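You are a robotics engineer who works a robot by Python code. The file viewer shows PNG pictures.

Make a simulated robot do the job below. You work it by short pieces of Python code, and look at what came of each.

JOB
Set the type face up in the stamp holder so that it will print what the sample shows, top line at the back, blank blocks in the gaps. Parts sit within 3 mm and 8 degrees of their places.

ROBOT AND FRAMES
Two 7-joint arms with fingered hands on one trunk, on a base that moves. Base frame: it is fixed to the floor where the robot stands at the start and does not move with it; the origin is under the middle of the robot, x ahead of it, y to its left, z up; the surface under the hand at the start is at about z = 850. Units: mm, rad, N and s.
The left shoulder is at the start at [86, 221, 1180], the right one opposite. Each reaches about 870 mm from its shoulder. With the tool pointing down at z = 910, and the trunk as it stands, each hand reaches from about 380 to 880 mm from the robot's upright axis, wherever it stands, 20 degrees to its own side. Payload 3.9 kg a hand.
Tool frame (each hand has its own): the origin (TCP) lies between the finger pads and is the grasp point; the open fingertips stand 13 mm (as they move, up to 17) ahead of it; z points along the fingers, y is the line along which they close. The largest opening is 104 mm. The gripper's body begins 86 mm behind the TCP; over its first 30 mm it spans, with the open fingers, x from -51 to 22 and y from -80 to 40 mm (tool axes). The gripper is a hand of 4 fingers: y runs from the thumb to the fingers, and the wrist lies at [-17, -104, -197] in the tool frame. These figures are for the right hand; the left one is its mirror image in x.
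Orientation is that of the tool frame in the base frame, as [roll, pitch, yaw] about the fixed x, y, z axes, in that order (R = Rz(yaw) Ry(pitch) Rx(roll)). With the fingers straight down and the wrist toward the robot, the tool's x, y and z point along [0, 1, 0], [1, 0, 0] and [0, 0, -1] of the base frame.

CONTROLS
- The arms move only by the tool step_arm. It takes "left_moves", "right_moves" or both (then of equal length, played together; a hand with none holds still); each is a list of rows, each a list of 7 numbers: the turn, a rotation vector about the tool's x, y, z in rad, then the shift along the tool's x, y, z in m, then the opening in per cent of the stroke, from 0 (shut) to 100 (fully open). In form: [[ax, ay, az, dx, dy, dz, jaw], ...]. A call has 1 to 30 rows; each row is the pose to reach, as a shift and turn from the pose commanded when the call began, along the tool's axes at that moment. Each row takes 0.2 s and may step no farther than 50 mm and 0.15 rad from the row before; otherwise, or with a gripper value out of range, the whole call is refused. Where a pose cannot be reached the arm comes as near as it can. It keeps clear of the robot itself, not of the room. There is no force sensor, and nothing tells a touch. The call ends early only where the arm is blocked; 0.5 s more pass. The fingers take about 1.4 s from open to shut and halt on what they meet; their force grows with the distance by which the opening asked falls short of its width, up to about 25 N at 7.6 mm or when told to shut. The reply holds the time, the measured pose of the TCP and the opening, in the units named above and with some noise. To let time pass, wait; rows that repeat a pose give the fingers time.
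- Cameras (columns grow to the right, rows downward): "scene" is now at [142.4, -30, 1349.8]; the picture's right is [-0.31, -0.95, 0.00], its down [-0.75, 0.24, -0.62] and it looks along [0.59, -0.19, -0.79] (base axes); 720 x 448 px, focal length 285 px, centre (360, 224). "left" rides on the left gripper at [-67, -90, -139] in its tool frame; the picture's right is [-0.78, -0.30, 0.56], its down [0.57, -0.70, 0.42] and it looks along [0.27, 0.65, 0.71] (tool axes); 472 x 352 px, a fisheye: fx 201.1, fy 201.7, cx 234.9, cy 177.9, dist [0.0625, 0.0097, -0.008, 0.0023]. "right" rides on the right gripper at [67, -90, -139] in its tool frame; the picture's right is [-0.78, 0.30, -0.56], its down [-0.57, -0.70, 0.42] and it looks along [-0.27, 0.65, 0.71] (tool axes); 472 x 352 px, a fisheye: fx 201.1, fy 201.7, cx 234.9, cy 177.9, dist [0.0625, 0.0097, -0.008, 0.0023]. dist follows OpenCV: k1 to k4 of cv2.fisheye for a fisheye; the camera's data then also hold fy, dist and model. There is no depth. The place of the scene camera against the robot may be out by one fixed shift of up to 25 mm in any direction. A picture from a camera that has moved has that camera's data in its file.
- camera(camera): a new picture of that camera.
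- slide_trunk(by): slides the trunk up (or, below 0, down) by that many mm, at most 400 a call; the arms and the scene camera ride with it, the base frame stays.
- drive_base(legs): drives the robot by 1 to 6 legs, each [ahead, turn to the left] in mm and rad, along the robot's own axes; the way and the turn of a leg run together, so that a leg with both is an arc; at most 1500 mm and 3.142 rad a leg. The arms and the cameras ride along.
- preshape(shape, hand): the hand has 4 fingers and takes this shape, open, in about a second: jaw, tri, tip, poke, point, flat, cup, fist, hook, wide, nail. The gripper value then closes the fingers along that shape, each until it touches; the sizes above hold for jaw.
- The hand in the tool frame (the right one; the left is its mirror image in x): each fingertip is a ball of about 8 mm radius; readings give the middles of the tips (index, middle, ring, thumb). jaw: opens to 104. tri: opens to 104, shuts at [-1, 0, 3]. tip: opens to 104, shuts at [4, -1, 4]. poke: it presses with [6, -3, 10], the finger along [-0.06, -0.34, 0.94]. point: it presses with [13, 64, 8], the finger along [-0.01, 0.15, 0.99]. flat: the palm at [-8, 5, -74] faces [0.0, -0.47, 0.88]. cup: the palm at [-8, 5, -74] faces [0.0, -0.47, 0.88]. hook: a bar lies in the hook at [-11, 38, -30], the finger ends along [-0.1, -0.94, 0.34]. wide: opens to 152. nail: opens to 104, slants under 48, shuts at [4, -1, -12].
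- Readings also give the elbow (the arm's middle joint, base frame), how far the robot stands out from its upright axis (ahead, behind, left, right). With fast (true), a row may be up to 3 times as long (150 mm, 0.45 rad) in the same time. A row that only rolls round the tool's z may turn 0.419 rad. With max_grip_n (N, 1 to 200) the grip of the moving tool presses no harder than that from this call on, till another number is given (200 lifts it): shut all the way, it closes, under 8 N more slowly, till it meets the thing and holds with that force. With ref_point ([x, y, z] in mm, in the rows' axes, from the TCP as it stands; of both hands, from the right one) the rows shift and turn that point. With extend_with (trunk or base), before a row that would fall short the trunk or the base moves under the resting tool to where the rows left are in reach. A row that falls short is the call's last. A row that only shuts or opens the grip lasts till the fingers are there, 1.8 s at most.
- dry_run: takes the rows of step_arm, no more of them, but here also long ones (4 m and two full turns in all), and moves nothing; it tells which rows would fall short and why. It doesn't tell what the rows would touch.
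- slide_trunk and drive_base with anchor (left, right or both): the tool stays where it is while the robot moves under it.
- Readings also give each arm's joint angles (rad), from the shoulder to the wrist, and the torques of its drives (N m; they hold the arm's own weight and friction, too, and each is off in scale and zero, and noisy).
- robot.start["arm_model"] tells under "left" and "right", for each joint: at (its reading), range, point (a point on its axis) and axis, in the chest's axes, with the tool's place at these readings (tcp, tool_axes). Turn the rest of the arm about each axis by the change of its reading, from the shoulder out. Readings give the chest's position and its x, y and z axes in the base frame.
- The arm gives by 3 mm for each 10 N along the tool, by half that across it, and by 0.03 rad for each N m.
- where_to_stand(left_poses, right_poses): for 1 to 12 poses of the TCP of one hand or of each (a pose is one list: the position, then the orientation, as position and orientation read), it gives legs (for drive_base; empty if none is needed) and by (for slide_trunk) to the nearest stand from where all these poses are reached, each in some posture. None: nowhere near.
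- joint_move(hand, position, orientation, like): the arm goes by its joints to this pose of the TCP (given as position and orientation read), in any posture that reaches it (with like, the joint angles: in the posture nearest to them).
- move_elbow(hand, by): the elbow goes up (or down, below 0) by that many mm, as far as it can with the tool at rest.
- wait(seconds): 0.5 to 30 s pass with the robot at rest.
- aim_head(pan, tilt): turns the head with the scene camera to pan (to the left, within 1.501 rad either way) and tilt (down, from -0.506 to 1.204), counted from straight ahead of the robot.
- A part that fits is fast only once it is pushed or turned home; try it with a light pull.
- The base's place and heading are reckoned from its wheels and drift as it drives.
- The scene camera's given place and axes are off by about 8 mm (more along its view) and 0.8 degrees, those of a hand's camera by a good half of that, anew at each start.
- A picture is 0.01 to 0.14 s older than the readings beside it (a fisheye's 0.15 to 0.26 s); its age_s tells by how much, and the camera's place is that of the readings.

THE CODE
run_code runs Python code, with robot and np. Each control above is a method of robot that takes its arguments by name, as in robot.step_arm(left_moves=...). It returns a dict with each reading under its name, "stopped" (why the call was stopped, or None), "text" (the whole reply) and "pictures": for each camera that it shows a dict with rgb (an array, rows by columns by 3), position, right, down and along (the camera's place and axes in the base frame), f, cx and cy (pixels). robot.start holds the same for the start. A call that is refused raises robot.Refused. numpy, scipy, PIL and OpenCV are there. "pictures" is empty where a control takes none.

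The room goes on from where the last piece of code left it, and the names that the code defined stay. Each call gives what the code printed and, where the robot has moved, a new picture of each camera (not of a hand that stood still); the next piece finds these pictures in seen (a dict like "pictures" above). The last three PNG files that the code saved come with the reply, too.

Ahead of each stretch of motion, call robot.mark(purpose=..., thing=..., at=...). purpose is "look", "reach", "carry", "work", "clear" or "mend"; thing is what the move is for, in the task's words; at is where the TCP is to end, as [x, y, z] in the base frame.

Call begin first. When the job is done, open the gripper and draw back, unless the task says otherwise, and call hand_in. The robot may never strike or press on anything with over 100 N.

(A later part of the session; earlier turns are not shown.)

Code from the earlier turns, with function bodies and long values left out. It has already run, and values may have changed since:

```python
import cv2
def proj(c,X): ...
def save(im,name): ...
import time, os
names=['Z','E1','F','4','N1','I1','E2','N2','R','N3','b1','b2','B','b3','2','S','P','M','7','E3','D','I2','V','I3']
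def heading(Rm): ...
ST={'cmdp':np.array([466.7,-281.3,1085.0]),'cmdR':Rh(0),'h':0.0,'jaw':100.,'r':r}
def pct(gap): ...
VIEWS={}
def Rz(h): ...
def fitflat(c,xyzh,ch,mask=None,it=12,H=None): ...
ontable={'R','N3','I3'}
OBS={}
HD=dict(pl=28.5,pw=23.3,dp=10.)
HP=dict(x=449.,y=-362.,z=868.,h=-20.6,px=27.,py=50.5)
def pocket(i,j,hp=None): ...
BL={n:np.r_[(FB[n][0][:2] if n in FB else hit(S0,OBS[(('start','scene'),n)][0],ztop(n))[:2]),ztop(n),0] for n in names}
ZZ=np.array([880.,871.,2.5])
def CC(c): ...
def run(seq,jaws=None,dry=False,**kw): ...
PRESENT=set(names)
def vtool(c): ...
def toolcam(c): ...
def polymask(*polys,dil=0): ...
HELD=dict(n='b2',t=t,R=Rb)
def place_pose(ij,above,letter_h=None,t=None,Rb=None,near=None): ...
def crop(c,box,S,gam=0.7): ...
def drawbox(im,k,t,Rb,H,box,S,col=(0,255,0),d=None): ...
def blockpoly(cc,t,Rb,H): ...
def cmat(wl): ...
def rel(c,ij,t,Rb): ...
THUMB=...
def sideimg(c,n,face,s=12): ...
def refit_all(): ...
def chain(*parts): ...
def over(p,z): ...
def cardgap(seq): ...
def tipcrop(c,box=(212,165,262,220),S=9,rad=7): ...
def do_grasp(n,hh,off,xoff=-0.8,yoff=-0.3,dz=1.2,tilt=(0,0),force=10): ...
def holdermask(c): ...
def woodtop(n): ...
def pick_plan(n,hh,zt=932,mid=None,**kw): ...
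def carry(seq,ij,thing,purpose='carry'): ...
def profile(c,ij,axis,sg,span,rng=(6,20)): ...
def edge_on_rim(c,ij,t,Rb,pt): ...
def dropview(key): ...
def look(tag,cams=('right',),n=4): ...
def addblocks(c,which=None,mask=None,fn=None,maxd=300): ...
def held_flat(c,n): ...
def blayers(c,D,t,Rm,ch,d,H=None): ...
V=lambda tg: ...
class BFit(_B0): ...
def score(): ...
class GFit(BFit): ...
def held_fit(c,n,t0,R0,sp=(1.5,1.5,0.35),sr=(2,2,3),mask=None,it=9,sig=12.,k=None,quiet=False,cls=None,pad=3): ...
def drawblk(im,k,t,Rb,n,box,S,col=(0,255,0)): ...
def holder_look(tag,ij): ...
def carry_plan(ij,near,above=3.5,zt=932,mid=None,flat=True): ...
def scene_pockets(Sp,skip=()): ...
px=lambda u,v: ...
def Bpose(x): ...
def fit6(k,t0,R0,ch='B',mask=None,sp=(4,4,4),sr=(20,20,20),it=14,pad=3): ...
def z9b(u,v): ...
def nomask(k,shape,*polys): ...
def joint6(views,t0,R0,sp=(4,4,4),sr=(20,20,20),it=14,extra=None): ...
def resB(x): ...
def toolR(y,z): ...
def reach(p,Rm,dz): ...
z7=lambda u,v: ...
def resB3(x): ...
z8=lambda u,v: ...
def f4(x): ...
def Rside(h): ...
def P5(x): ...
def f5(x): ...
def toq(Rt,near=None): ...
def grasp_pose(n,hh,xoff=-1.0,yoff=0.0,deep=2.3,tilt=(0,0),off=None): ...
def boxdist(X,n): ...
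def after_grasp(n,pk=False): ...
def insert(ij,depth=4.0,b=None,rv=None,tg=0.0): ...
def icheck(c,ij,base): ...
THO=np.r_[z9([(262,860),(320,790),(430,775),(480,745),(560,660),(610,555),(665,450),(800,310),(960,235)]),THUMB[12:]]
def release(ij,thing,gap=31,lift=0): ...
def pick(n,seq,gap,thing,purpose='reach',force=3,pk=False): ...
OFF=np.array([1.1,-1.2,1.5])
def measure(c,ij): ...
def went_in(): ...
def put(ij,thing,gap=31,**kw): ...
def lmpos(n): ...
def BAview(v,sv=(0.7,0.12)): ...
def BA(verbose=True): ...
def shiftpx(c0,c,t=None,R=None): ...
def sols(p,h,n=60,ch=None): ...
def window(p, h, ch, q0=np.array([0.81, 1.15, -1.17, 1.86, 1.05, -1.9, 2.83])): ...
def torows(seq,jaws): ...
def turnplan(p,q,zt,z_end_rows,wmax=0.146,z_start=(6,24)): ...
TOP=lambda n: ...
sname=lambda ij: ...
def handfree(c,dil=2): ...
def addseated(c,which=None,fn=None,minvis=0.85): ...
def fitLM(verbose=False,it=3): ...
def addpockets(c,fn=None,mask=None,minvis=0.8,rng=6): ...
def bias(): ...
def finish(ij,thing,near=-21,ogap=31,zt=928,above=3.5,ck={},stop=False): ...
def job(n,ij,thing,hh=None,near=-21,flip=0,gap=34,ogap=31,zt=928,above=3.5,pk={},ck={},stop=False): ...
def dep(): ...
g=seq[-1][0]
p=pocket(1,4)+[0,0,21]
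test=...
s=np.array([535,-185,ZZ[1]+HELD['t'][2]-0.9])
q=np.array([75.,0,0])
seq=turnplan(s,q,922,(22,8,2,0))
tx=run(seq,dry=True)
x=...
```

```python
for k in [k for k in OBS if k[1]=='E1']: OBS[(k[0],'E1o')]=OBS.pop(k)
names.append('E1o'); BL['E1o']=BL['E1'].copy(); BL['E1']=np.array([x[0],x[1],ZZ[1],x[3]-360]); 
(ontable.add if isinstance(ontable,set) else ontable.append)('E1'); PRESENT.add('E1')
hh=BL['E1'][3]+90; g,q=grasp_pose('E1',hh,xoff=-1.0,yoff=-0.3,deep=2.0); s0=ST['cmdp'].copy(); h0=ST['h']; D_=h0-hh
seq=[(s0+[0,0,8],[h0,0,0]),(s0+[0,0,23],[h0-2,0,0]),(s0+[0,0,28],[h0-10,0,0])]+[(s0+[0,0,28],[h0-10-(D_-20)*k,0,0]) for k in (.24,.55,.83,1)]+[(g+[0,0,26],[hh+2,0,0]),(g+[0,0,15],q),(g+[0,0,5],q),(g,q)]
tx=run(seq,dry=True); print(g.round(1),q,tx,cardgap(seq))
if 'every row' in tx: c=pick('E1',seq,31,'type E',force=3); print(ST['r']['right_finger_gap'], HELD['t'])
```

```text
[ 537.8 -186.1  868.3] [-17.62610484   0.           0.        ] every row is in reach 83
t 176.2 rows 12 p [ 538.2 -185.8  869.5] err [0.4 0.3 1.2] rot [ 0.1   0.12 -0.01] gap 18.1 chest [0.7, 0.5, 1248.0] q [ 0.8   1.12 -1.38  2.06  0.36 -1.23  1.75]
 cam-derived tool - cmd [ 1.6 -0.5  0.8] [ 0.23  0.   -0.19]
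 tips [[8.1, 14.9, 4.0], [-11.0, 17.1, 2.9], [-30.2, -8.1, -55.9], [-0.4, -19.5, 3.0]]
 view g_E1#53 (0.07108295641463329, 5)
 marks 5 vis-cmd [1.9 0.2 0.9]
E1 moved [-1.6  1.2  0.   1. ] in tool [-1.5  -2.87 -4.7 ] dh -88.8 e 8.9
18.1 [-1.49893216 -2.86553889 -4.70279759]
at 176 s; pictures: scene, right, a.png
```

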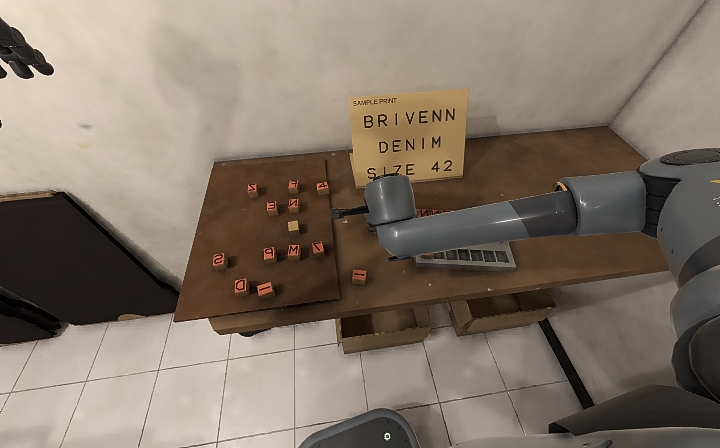

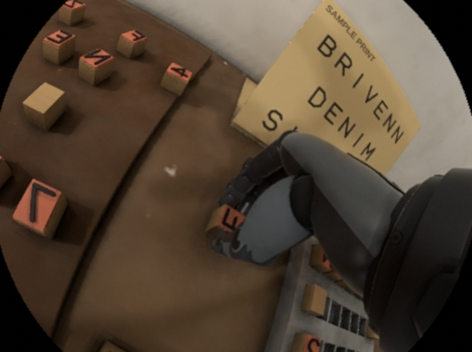

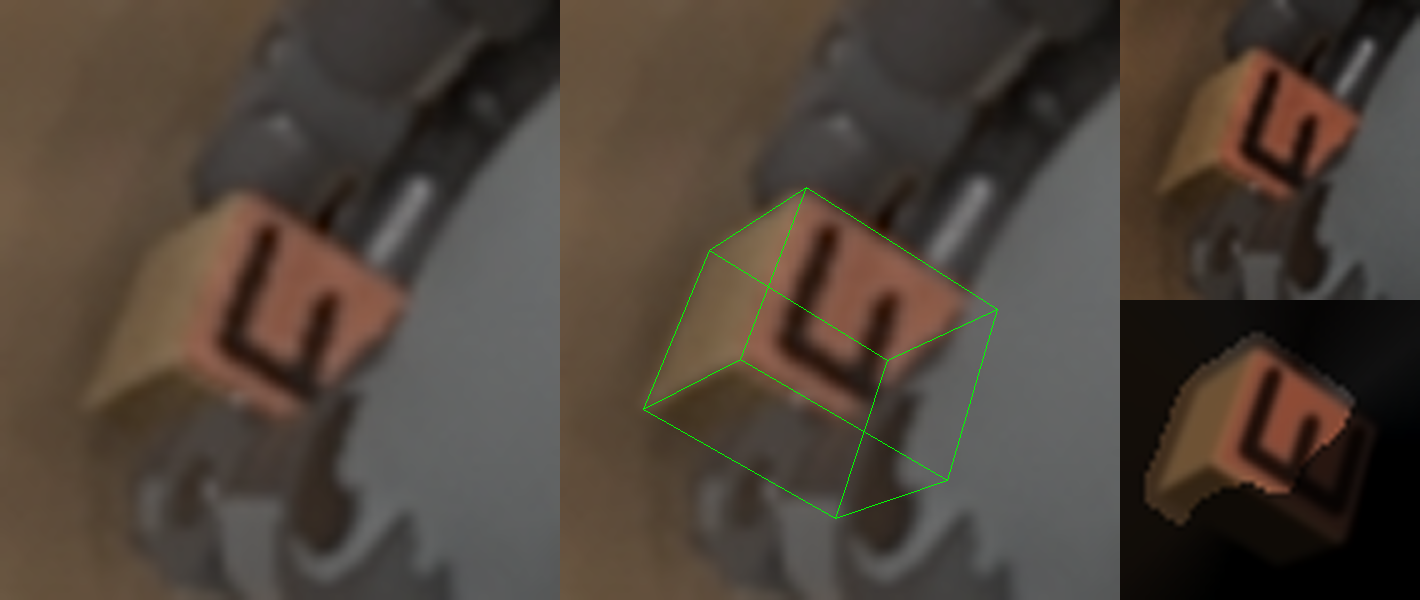

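```python
HELD['flip']=0
p,q=place_pose((1,4),4.0,near=69); p=p-OFF; q[1:]=0
seq=turnplan(p,q,924,(8,0),z_start=(6,26))
tx=run(seq,dry=True); print(len(seq),p.round(1),q,cardgap(seq),tx,max(np.linalg.norm(a[0]-b[0]) for a,b in zip(seq,seq[1:])))
if 'every row' in tx: c=carry(seq,(1,4),'type E')
```

```text
15 [ 429.4 -383.3  890.7] [67.44563721  0.          0.        ] 86 every row is in reach 29.26358457981374
t 179.8 rows 15 p [ 429.8 -385.1  890.9] err [ 0.4 -1.8  0.2] rot [-0.15  0.19 -0.23] gap 15.2 chest [-0.9, -0.1, 1250.7] q [ 0.93  1.77 -1.46  1.9   2.43 -0.68 -1.4 ]
 tips [[8.1, 14.9, 4.0], [-11.6, 16.1, 4.7], [-29.8, -6.3, -59.8], [-0.7, -18.7, 3.9]] elbow [135.4, -503.5, 1312.2]
 cam-derived tool - cmd [ 0.3 -1.3  1.3] [-0.    0.35 -0.34]
 coarse [-1.  0.  0.] pockets 6
 seated marks {(1, 6): [0.2, 0.1, -1.3], (0, 6): [-0.4, 0.4, -0.8], (2, 0): [-0.3, 0.8, 0.8]}
 view p_E1#54 (0.16677171913737665, 9)
 vis-cmd [ 1.32 -1.6   1.01] VN [ 0.46  0.16  0.62  0.14 -0.08 -0.01]
 held change [-0.41  1.19  0.07  0.13 -0.33 -0.8 ] bottom [-0.54  1.14  0.07] e 8.4
  free   [0.9  0.77 3.44] [-0.29 -0.32  0.34]
  notilt [0.78 0.81 3.44] [-0.14  0.01  0.45]
  differential [0.63 1.   3.66] [0.59 0.13 0.7 ]
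  as gripped [ 0.33 -0.35  3.52] [-0.15  0.01 -0.46]
  => foot [0.77 0.86 3.51] turn [ 0.05 -0.06  0.5 ]
at 180 s; pictures: scene, right, b.png
```

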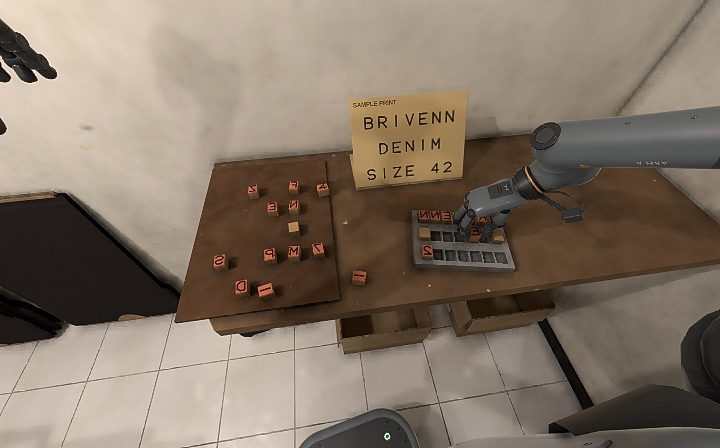

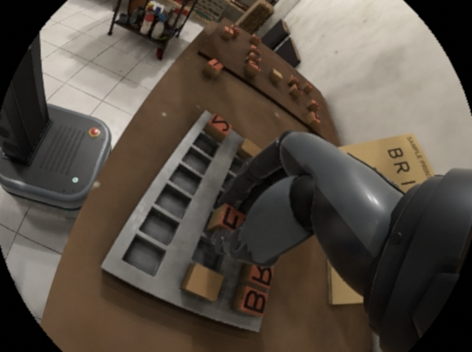

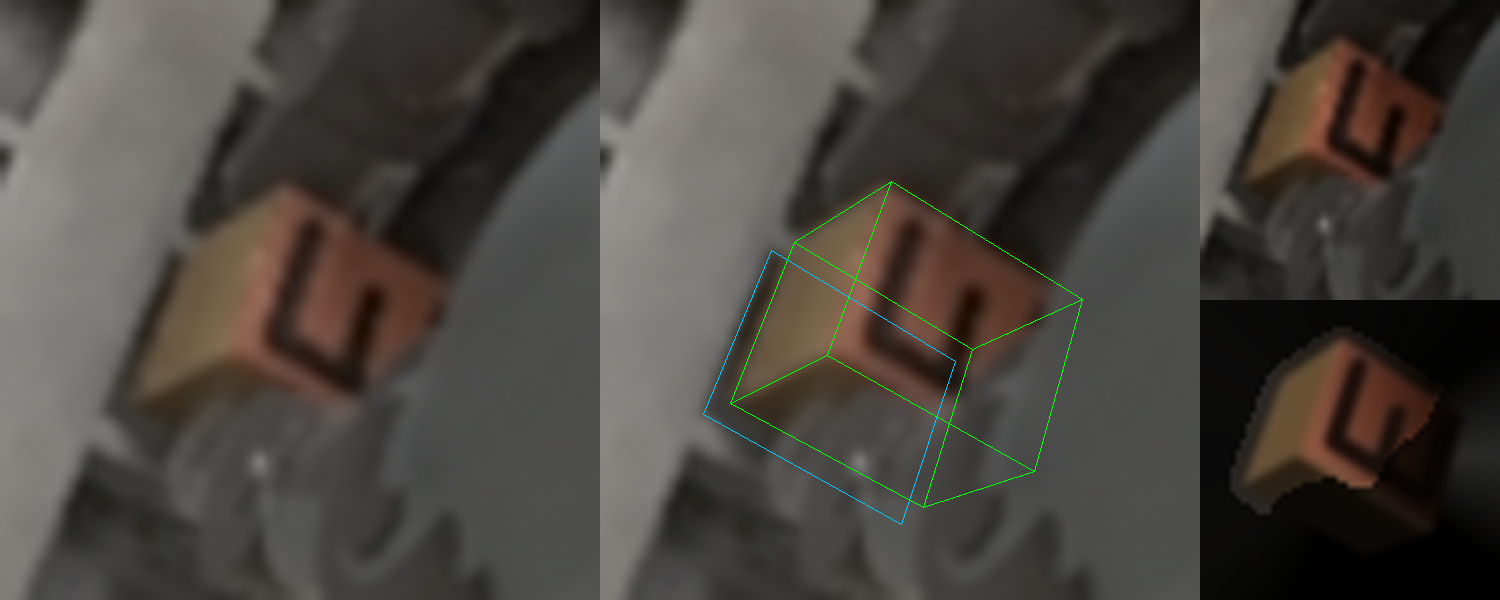

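```python
put((1,4),'type E',29,b=HELD['b']+bias()*0.7,depth=dep())
```

```text
t 180.7 rows 3 p [ 429.1 -384.3  883.1] err [ 0.5 -0.3  0.7] rot [-0.14  0.19  0.27] gap 15.1 chest [-0.8, -0.2, 1250.6] q [ 0.92  1.75 -1.46  1.89  2.43 -0.67 -1.41]
 cam-derived tool - cmd [ 1.  -0.1  0.2] [-0.09  0.37  0.09]
 coarse [-0.5  0.5  0. ] pockets 6
 seated marks {(1, 6): [0.0, 0.1, -1.7], (0, 6): [-0.9, 0.6, -0.5], (2, 0): [-0.3, 0.6, 1.7]}
 view i_E1#55 (0.21126150813543257, 9)
 held back by [-0.34  0.14  0.52] TCP over rim 13.5 foot if unmoved [-0.25  0.19 -4.13] [0.5  0.12 0.68] shift px [-0.76  0.3 ]
t 182.0 rows 1 p [ 428.9 -384.4  883.4] err [ 0.3 -0.4  1. ] rot [-0.24  0.1   0.16] gap 29.9 chest [-1.1, -0.1, 1250.6] q [ 0.92  1.75 -1.46  1.89  2.43 -0.67 -1.41]
 cam-derived tool - cmd [ 0.9 -0.3  0.5] [-0.12  0.28  0.08]
 coarse [-0.5  0.5  0. ] pockets 6
 seated marks {(1, 6): [0.2, -0.1, -1.7], (0, 6): [-0.4, 0.4, -0.5], (2, 0): [-0.2, 0.7, 1.3]}
 view o_E1#56 (0.1699650081240577, 9)
 seated: xy [-0.6 -0.9] top over rim 15.6 tilt,turn [-0.2  2.7 -0.5] e 13.1
at 182 s; pictures: scene, right, c.png, a.png
```

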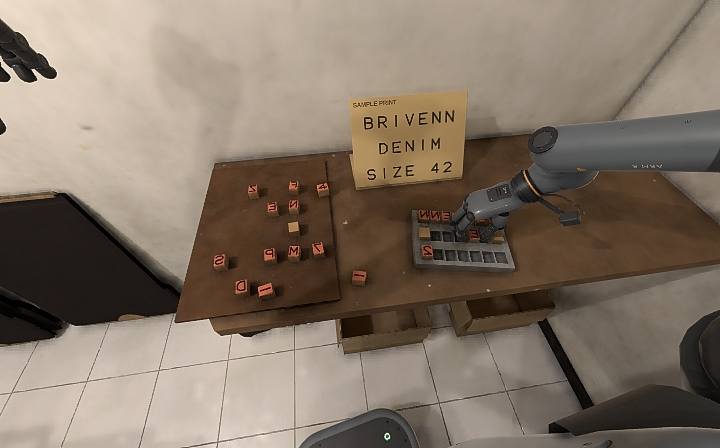

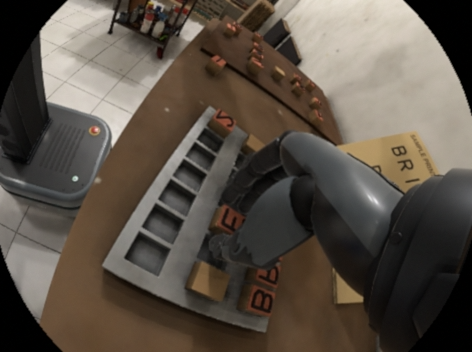

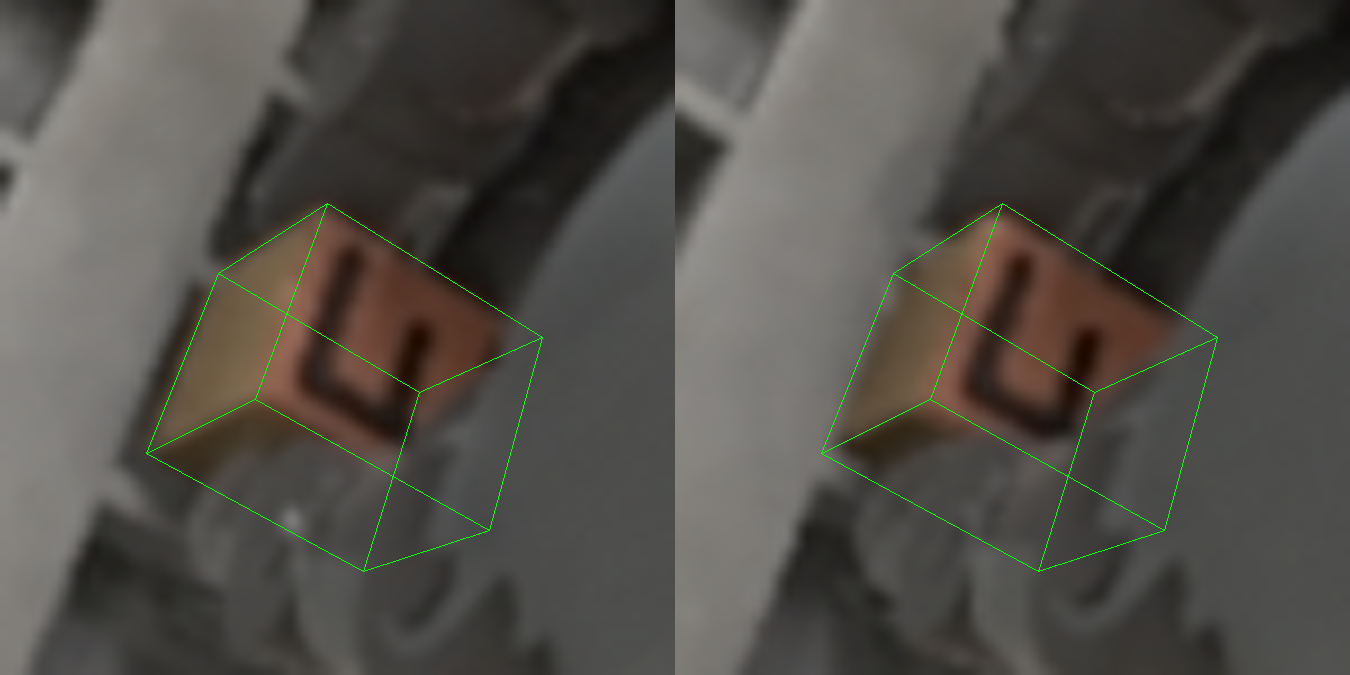

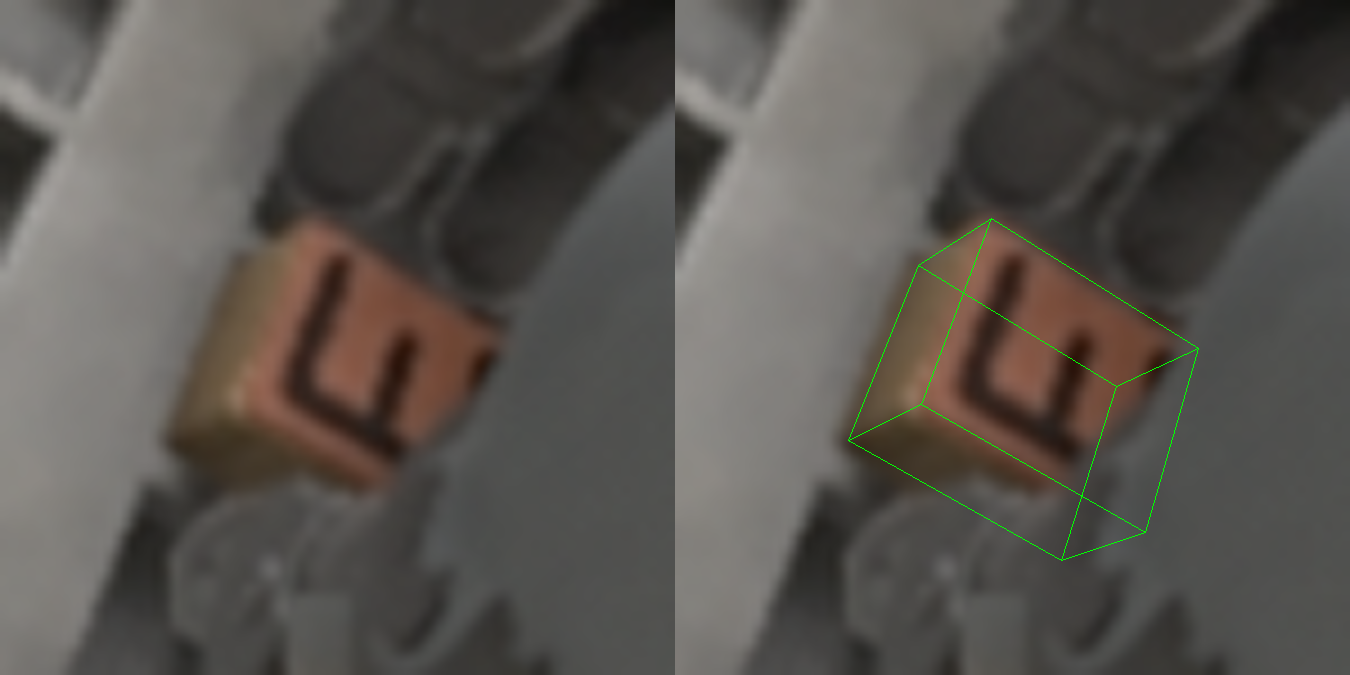

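```python
fitLM(); job('D',(1,5),'type D',above=5,stop=True)
```

```text
[463.3 120.3 877.1] [-4.3  0.   0. ] 19 card 174 every row is in reach
t 187.1 rows 20 p [464.  119.4 878.2] err [ 0.7 -0.9  1.1] rot [ 0.05 -0.15  0.35] gap 22.3 chest [0.3, 0.2, 1248.4] q [ 0.94  0.28 -1.47  1.76  0.29 -1.6   1.77]
 cam-derived tool - cmd [ 1.7 -1.1  1.7] [ 0.03 -0.37  0.07]
 tips [[8.0, 18.4, 3.5], [-10.9, 19.0, 3.4], [-30.0, -7.3, -58.3], [0.3, -21.0, 3.1]]
 view g_D#57 (0.05820371547362755, 1)
 marks 1 vis-cmd [ 1.2 -0.7  1.2]
D moved [-0.5 -0.5  0.  -0.2] in tool [-1.62 -1.06 -4.45] dh -0.2 e 8.6
[ 421.5 -410.6  892. ] [-21.1   0.    0. ] 17 card 161 every row is in reach
t 191.0 rows 17 p [ 420.2 -411.   892.4] err [-1.3 -0.4  0.4] rot [-0.02  0.11 -0.22] gap 24.1 chest [-0.8, 0.0, 1246.8] q [ 0.28  1.92 -1.18  2.28  0.14 -0.63  1.96]
 tips [[8.0, 18.4, 3.5], [-10.9, 19.0, 3.4], [-30.3, -5.9, -60.5], [0.3, -21.0, 3.1]] elbow [88.4, -502.1, 1326.4]
 cam-derived tool - cmd [ 0.8 -0.5  1.2] [-0.16  0.   -0.26]
 coarse [-0.5  1.   0. ] pockets 9
 seated marks {(1, 0): [-0.0, 0.0, 0.2], (0, 0): [-0.0, 0.1, 0.0], (0, 2): [0.3, 0.1, -1.2], (2, 0): [-0.1, -0.1, 0.2], (0, 3): [0.1, 0.2, 0.6], (0, 1): [-0.0, 0.7, -0.7], (1, 4): [0.1, -0.6, -0.2]}
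 view p_D#58 (0.1786162767596022, 16)
 vis-cmd [ 1.15 -1.54  1.29] VN [ 0.65 -0.23  0.58  0.06 -0.1  -0.07]
 held change [ 0.1   0.91  0.01  0.9  -1.2   0.83] bottom [-0.37  0.56 -0.  ] e 10.5
  free   [ 0.64 -0.75  4.81] [-1.47  1.12 -1.21]
  notilt [ 0.98 -0.3   4.74] [-0.27  0.23 -0.78]
  differential [ 0.59 -0.99  4.82] [-2.15  1.33 -1.34]
  as gripped [ 0.08 -0.37  4.81] [-0.27  0.23 -0.38]
  => foot [ 0.74 -0.68  4.79] turn [-1.3   0.89 -1.11]
CHECK HOVER
at 191 s; pictures: scene, right, g.png, b.png
```

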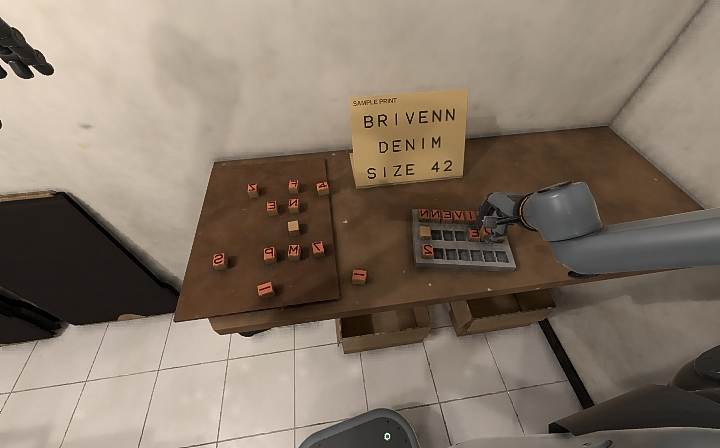

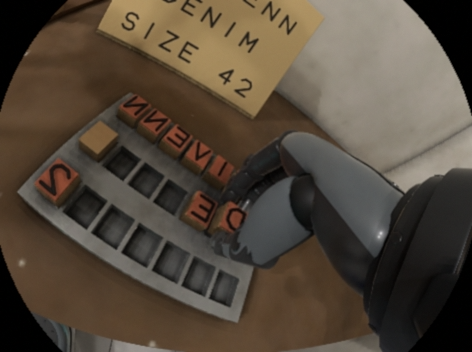

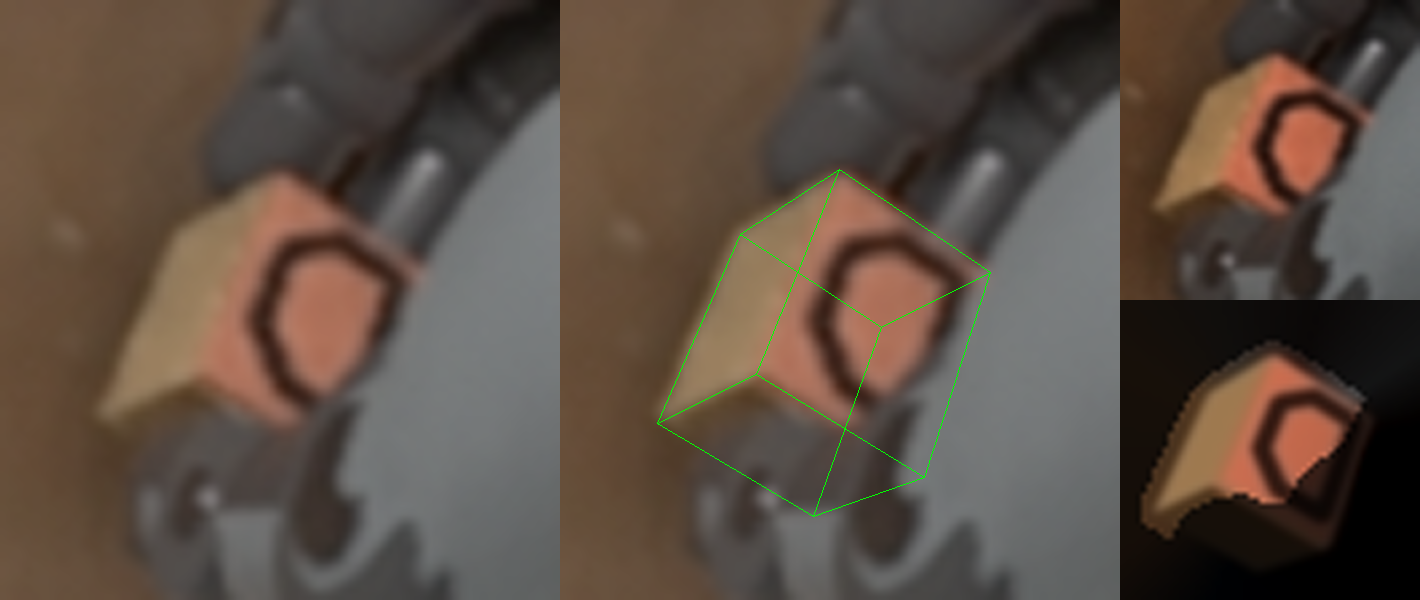

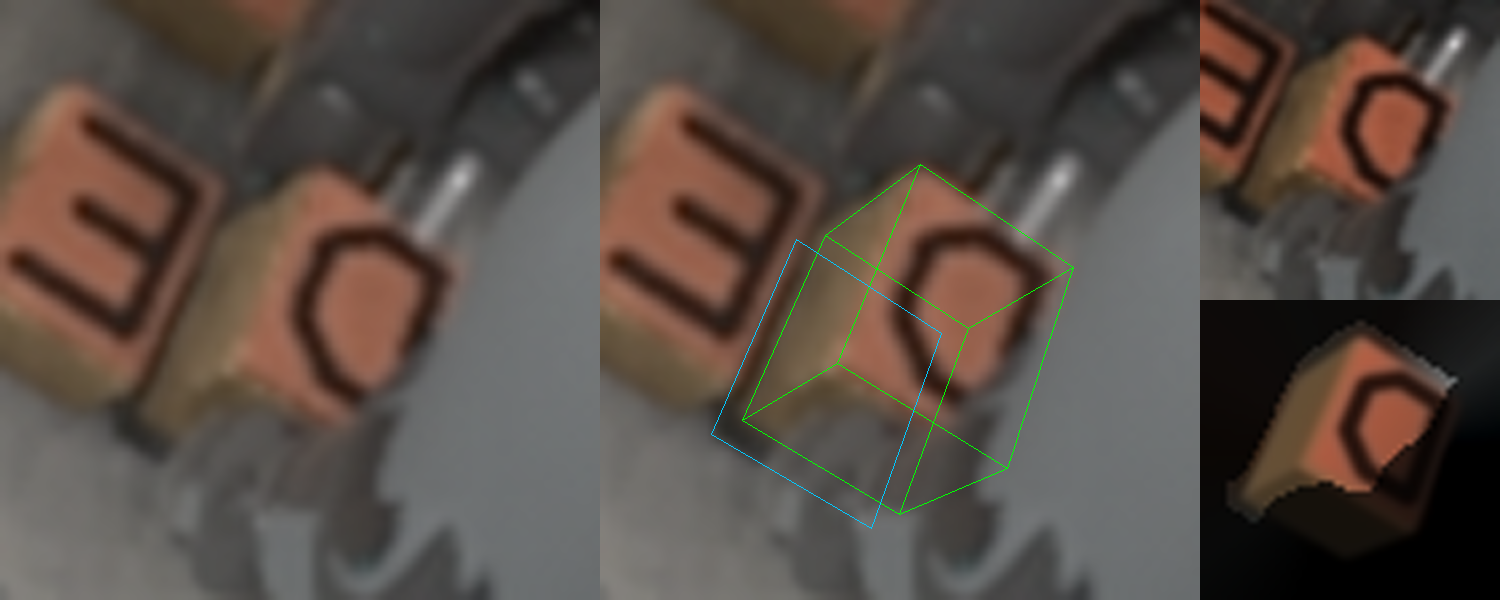

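```python
put((1,5),'type D',31,b=np.array([0.8,-0.55,4.8])+bias()*0.7,depth=dep())
```

```text
t 191.8 rows 3 p [ 421.6 -409.5  887.5] err [0.8 0.4 5.1] rot [-0.27 -0.24 -0.24] gap 24.2 chest [-1.4, 1.1, 1248.7] q [ 0.28  1.91 -1.18  2.26  0.1  -0.62  1.96]
 cam-derived tool - cmd [ 1.2 -0.1  5.8] [-0.41 -0.39 -0.34]
 coarse [0.5 0.5 0. ] pockets 9
 seated marks {(1, 0): [0.0, 0.0, 0.7], (0, 0): [0.0, 0.1, 0.1], (0, 2): [0.3, 0.2, -1.2], (2, 0): [-0.1, -0.0, 0.3], (0, 3): [0.2, 0.2, 0.4], (0, 1): [0.1, 0.7, -0.9], (1, 4): [0.1, -0.6, 0.1]}
 view i_D#59 (0.17372922457130247, 16)
 held back by [-0.55  0.46  4.41] TCP over rim 17.7 foot if unmoved [-0.7  -0.23 -0.37] [-2.27  0.92 -0.3 ] shift px [0.21 0.02]
NOT IN
at 192 s; pictures: scene, right, c.png
```

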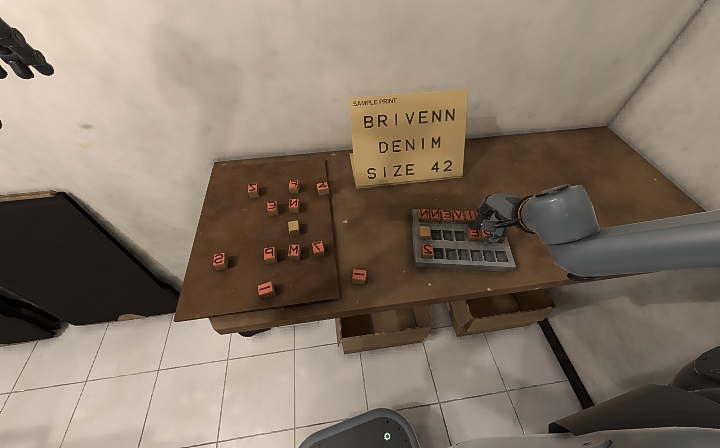

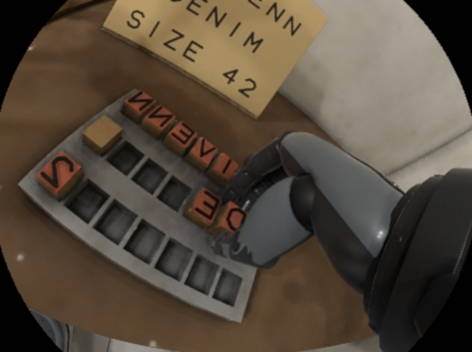

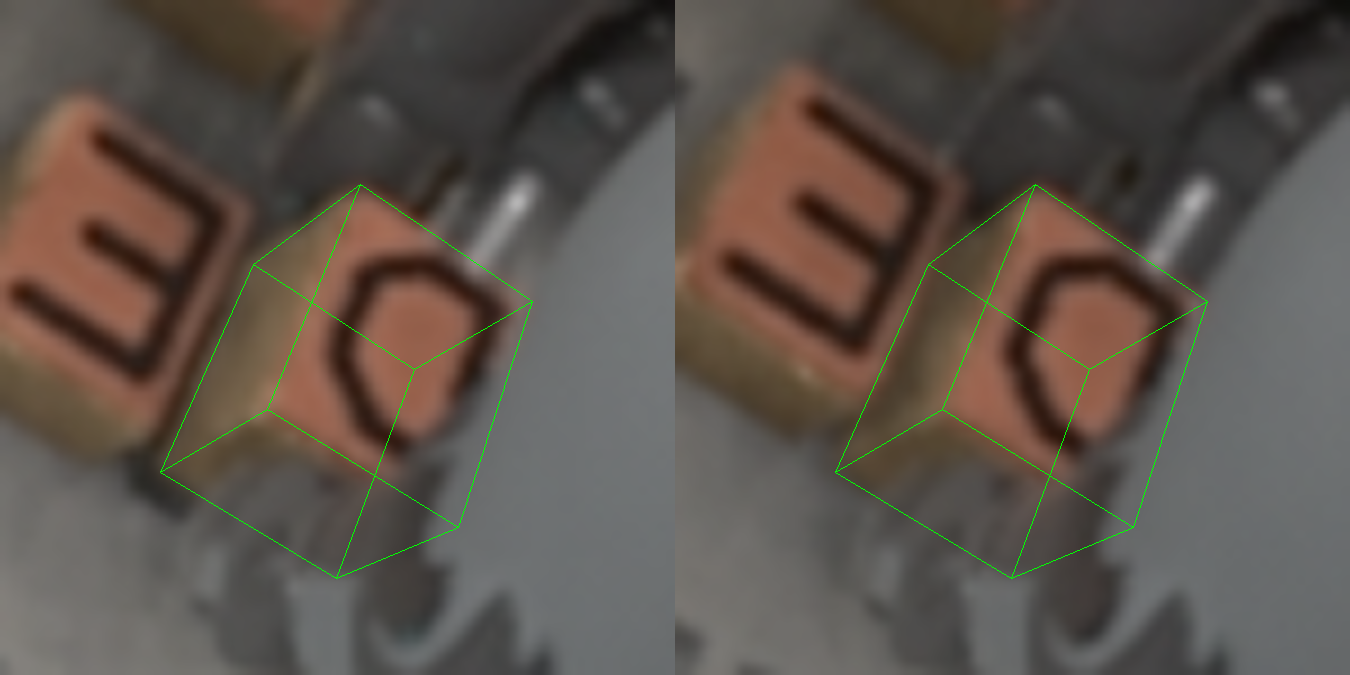

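```python
ci=HELD['ci']; c0=HELD['c']; ij=(1,5); n='D'
print(ST['r']['right_fingertips'])
cc=CC(ci); mask=~polymask(THUMB)&~polymask(blockpoly(cc,pocket(1,4)+[0,0,15.5],Rz(HP['h']),15.5),dil=1)
for sr in ((2,2,3),(.01,.01,3)):
    ta,Ra,Fa=held_fit(ci,n,HELD['t'],HELD['R'],cls=BFit,mask=mask,sr=sr); print(rel(ci,ij,ta,Ra))
box=(200,208,236,244); S_=19; ims=[]
for c_ in (c0,ci):
    im=crop(c_,box,S_,0.55); im2=im.copy(); drawbox(im2,CC(c_),pocket(*ij),Rz(HP['h']),0.01,box,S_,(0,200,255),dict(L=HD['pl'],W=HD['pw'])); ims.append(np.vstack([im,im2]))
save(np.hstack(ims),'a.png'); print(HD)
```

```text
[[8.0, 18.4, 3.5], [-11.4, 18.2, 4.0], [-30.3, -5.9, -60.5], [0.3, -21.0, 3.1]]
 held change [-0.1   1.   -0.05  0.69 -0.5   1.93] bottom [-0.29  0.72 -0.05] e 9.8
(array([-0.49417145,  0.10005485, -0.33369766]), array([-0.8745517 ,  0.52328554, -1.26192131]))
 held change [-0.12  1.   -0.    0.   -0.    1.62] bottom [-0.12  1.   -0.  ] e 10.1
(array([-0.21687671,  0.2760917 , -0.37720606]), array([-0.37056035, -0.16337352, -0.95098213]))
{'pl': 28.05, 'pw': 22.9, 'dp': 7.5}
at 192 s; pictures: a.png
```

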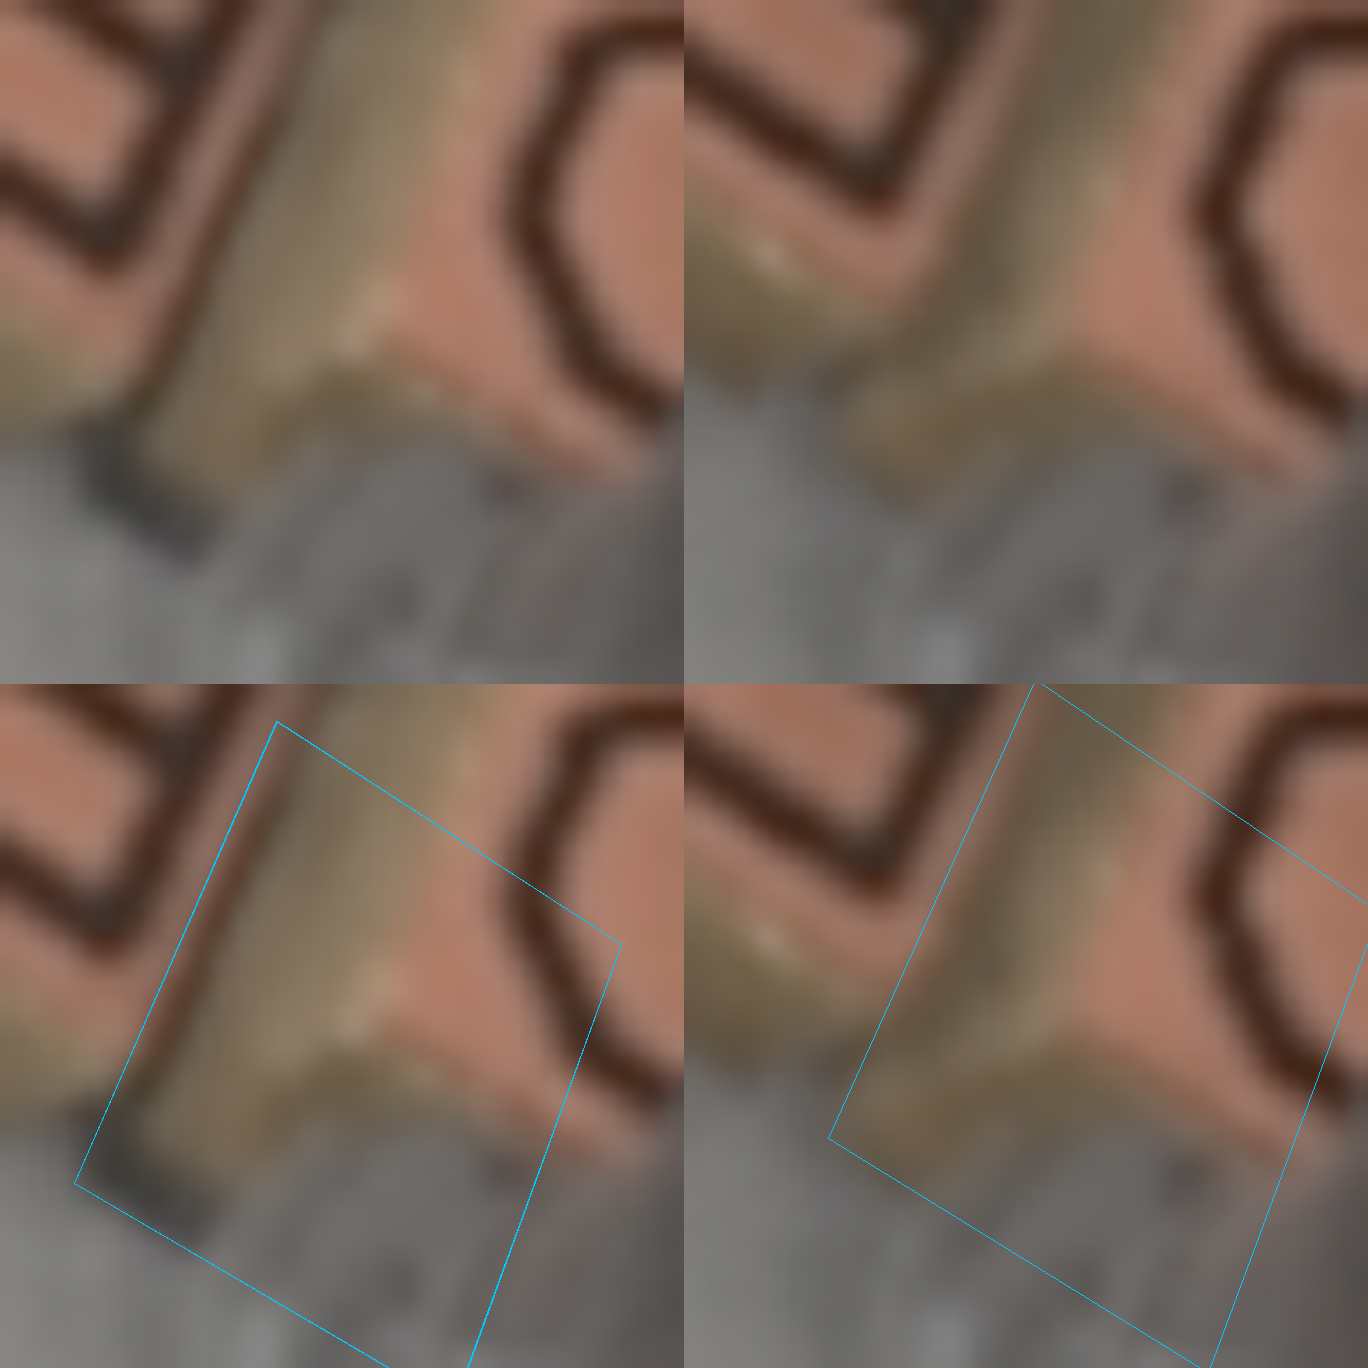

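```python
def nudge(ij,d,turn,ease,thing,down=0.4):
    Rh_=Rz(HP['h']); p0=ST['cmdp'].copy(); q0=ST['q'].copy(); d=Rh_@np.r_[d,0]
    robot.mark(purpose='mend',thing=thing,at=(p0+d).round().tolist())
    r=run([(p0+d*0.4+[0,0,ease],q0+[turn/2,0,0]),(p0+d+[0,0,ease],q0+[turn,0,0]),(p0+d+[0,0,down],q0+[turn,0,0])])
    c=look('n_'+HELD['n']); addpockets(c,rng=2.5); BA(); icheck(c,ij,HELD['base']); os.replace('a.png','c.png')
nudge((1,5),[0.8,0.0],1.0,2.8,'type D')
if went_in(): release((1,5),'type D',31)
else: print('NOT IN')
```

```text
t 192.7 rows 3 p [ 422.  -410.   887.4] err [0.5 0.2 4.6] rot [-0.47 -0.48 -0.38] gap 24.2 chest [-1.7, 1.0, 1248.6] q [ 0.27  1.91 -1.18  2.25  0.09 -0.61  1.96]
 cam-derived tool - cmd [ 0.8 -1.7  5. ] [-0.44 -0.43 -0.37]
 coarse [ 0.5 -0.5  0. ] pockets 9
 seated marks {(1, 0): [-0.0, 0.1, 0.4], (0, 0): [0.0, 0.2, -0.1], (0, 2): [0.3, 0.2, -1.5], (2, 0): [-0.1, 0.0, 0.7], (0, 3): [0.0, 0.2, 1.3], (0, 1): [-0.0, 0.8, -0.6], (1, 4): [0.2, -0.4, -0.1]}
 view n_D#60 (0.16217759647427424, 16)
 held back by [-0.92  0.07  3.69] TCP over rim 17.3 foot if unmoved [-0.22 -0.59 -0.69] [-2.2   0.88  0.61] shift px [-0.02  0.22]
NOT IN
at 193 s; pictures: scene, c.png
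```

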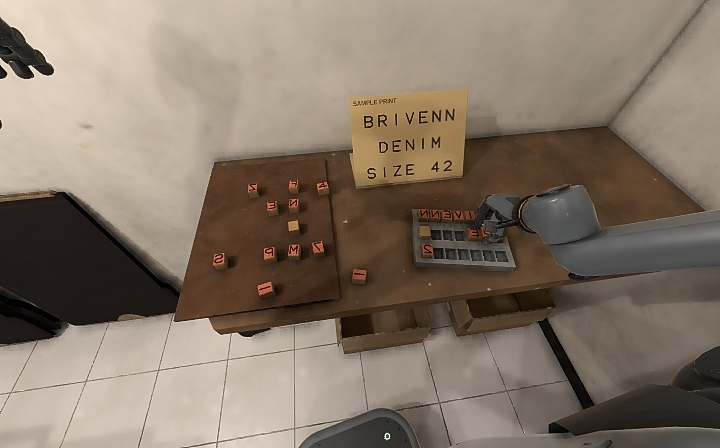

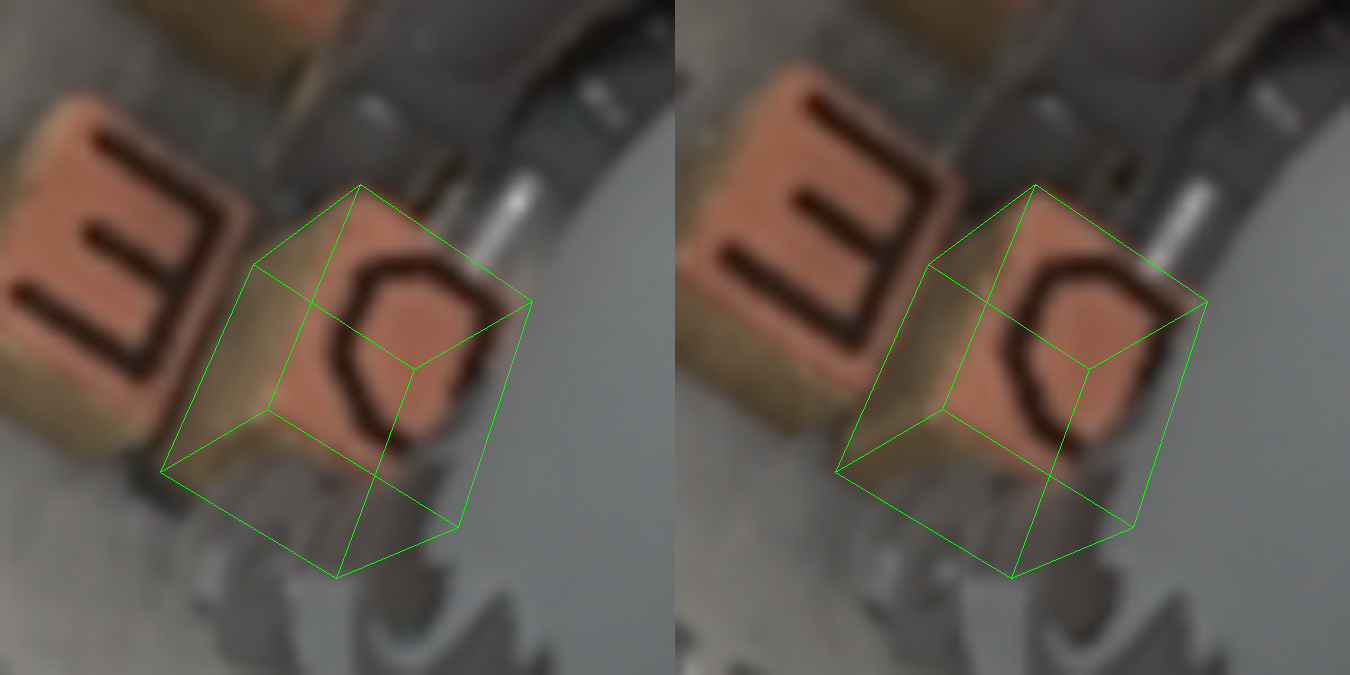

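```python
def sideview(c,x0,yr=(-60,80),zr=(-60,25),s=7):
    k=toolcam(c); ys=np.arange(yr[0],yr[1],1/s); zs=np.arange(zr[0],zr[1],1/s); Z,Y=np.meshgrid(zs,ys,indexing='ij')
    uv=proj(k,np.stack([np.full_like(Y,x0),Y,Z],-1)).astype(np.float32); im=cv2.remap(np.clip(255*(c['rgb']/255)**0.6,0,255).astype(np.uint8),uv[...,0],uv[...,1],cv2.INTER_CUBIC)
    P=lambda y,z:(int((y-yr[0])*s),int((z-zr[0])*s))
    for y in range(-60,81,10): cv2.line(im,P(y,zr[0]),P(y,zr[0]+2),(255,255,0),1); cv2.putText(im,str(y),P(y,zr[0]+4),0,0.4,(255,255,0),1)
    for z in range(-50,25,10): cv2.putText(im,str(z),P(yr[0],z),0,0.4,(255,255,0),1)
    return im,P
ci=HELD['ci']; im,P=sideview(ci,8.0); p_,Rm=vtool(ci); tips=ST['r']['right_fingertips']; print(tips)
cv2.circle(im,P(tips[0][1],tips[0][2]),8*7,(0,255,0),1)
Rc=Rm.T@(pocket(0,5)+[0,0,14.8]-p_); print('R top centre in tool',Rc)
cv2.rectangle(im,P(Rc[1]-13.5,Rc[2]),P(Rc[1]+13.5,Rc[2]+14.8),(0,200,255),1)
im2,_=sideview(VIEWS[('g_D#57','right')],8.0); cv2.circle(im2,P(18.4,3.5),8*7,(0,255,0),1); cv2.rectangle(im2,P(Rc[1]-13.5,Rc[2]),P(Rc[1]+13.5,Rc[2]+14.8),(0,200,255),1)
save(np.vstack([im,im2]),'a.png')
cs=look('sD',('scene',)); save(crop(cs,(455,180,545,260),12),'b.png')
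cl=look('sD',('left',)); save(cl['rgb'].astype(np.uint8),'c.png')
```

```text
[[8.0, 18.4, 3.5], [-11.0, 18.2, 3.3], [-30.3, -5.9, -60.5], [0.3, -21.0, 3.1]]
R top centre in tool [-3.33309389 49.79097455  2.98612237]
at 193 s; pictures: a.png, b.png, c.png
```

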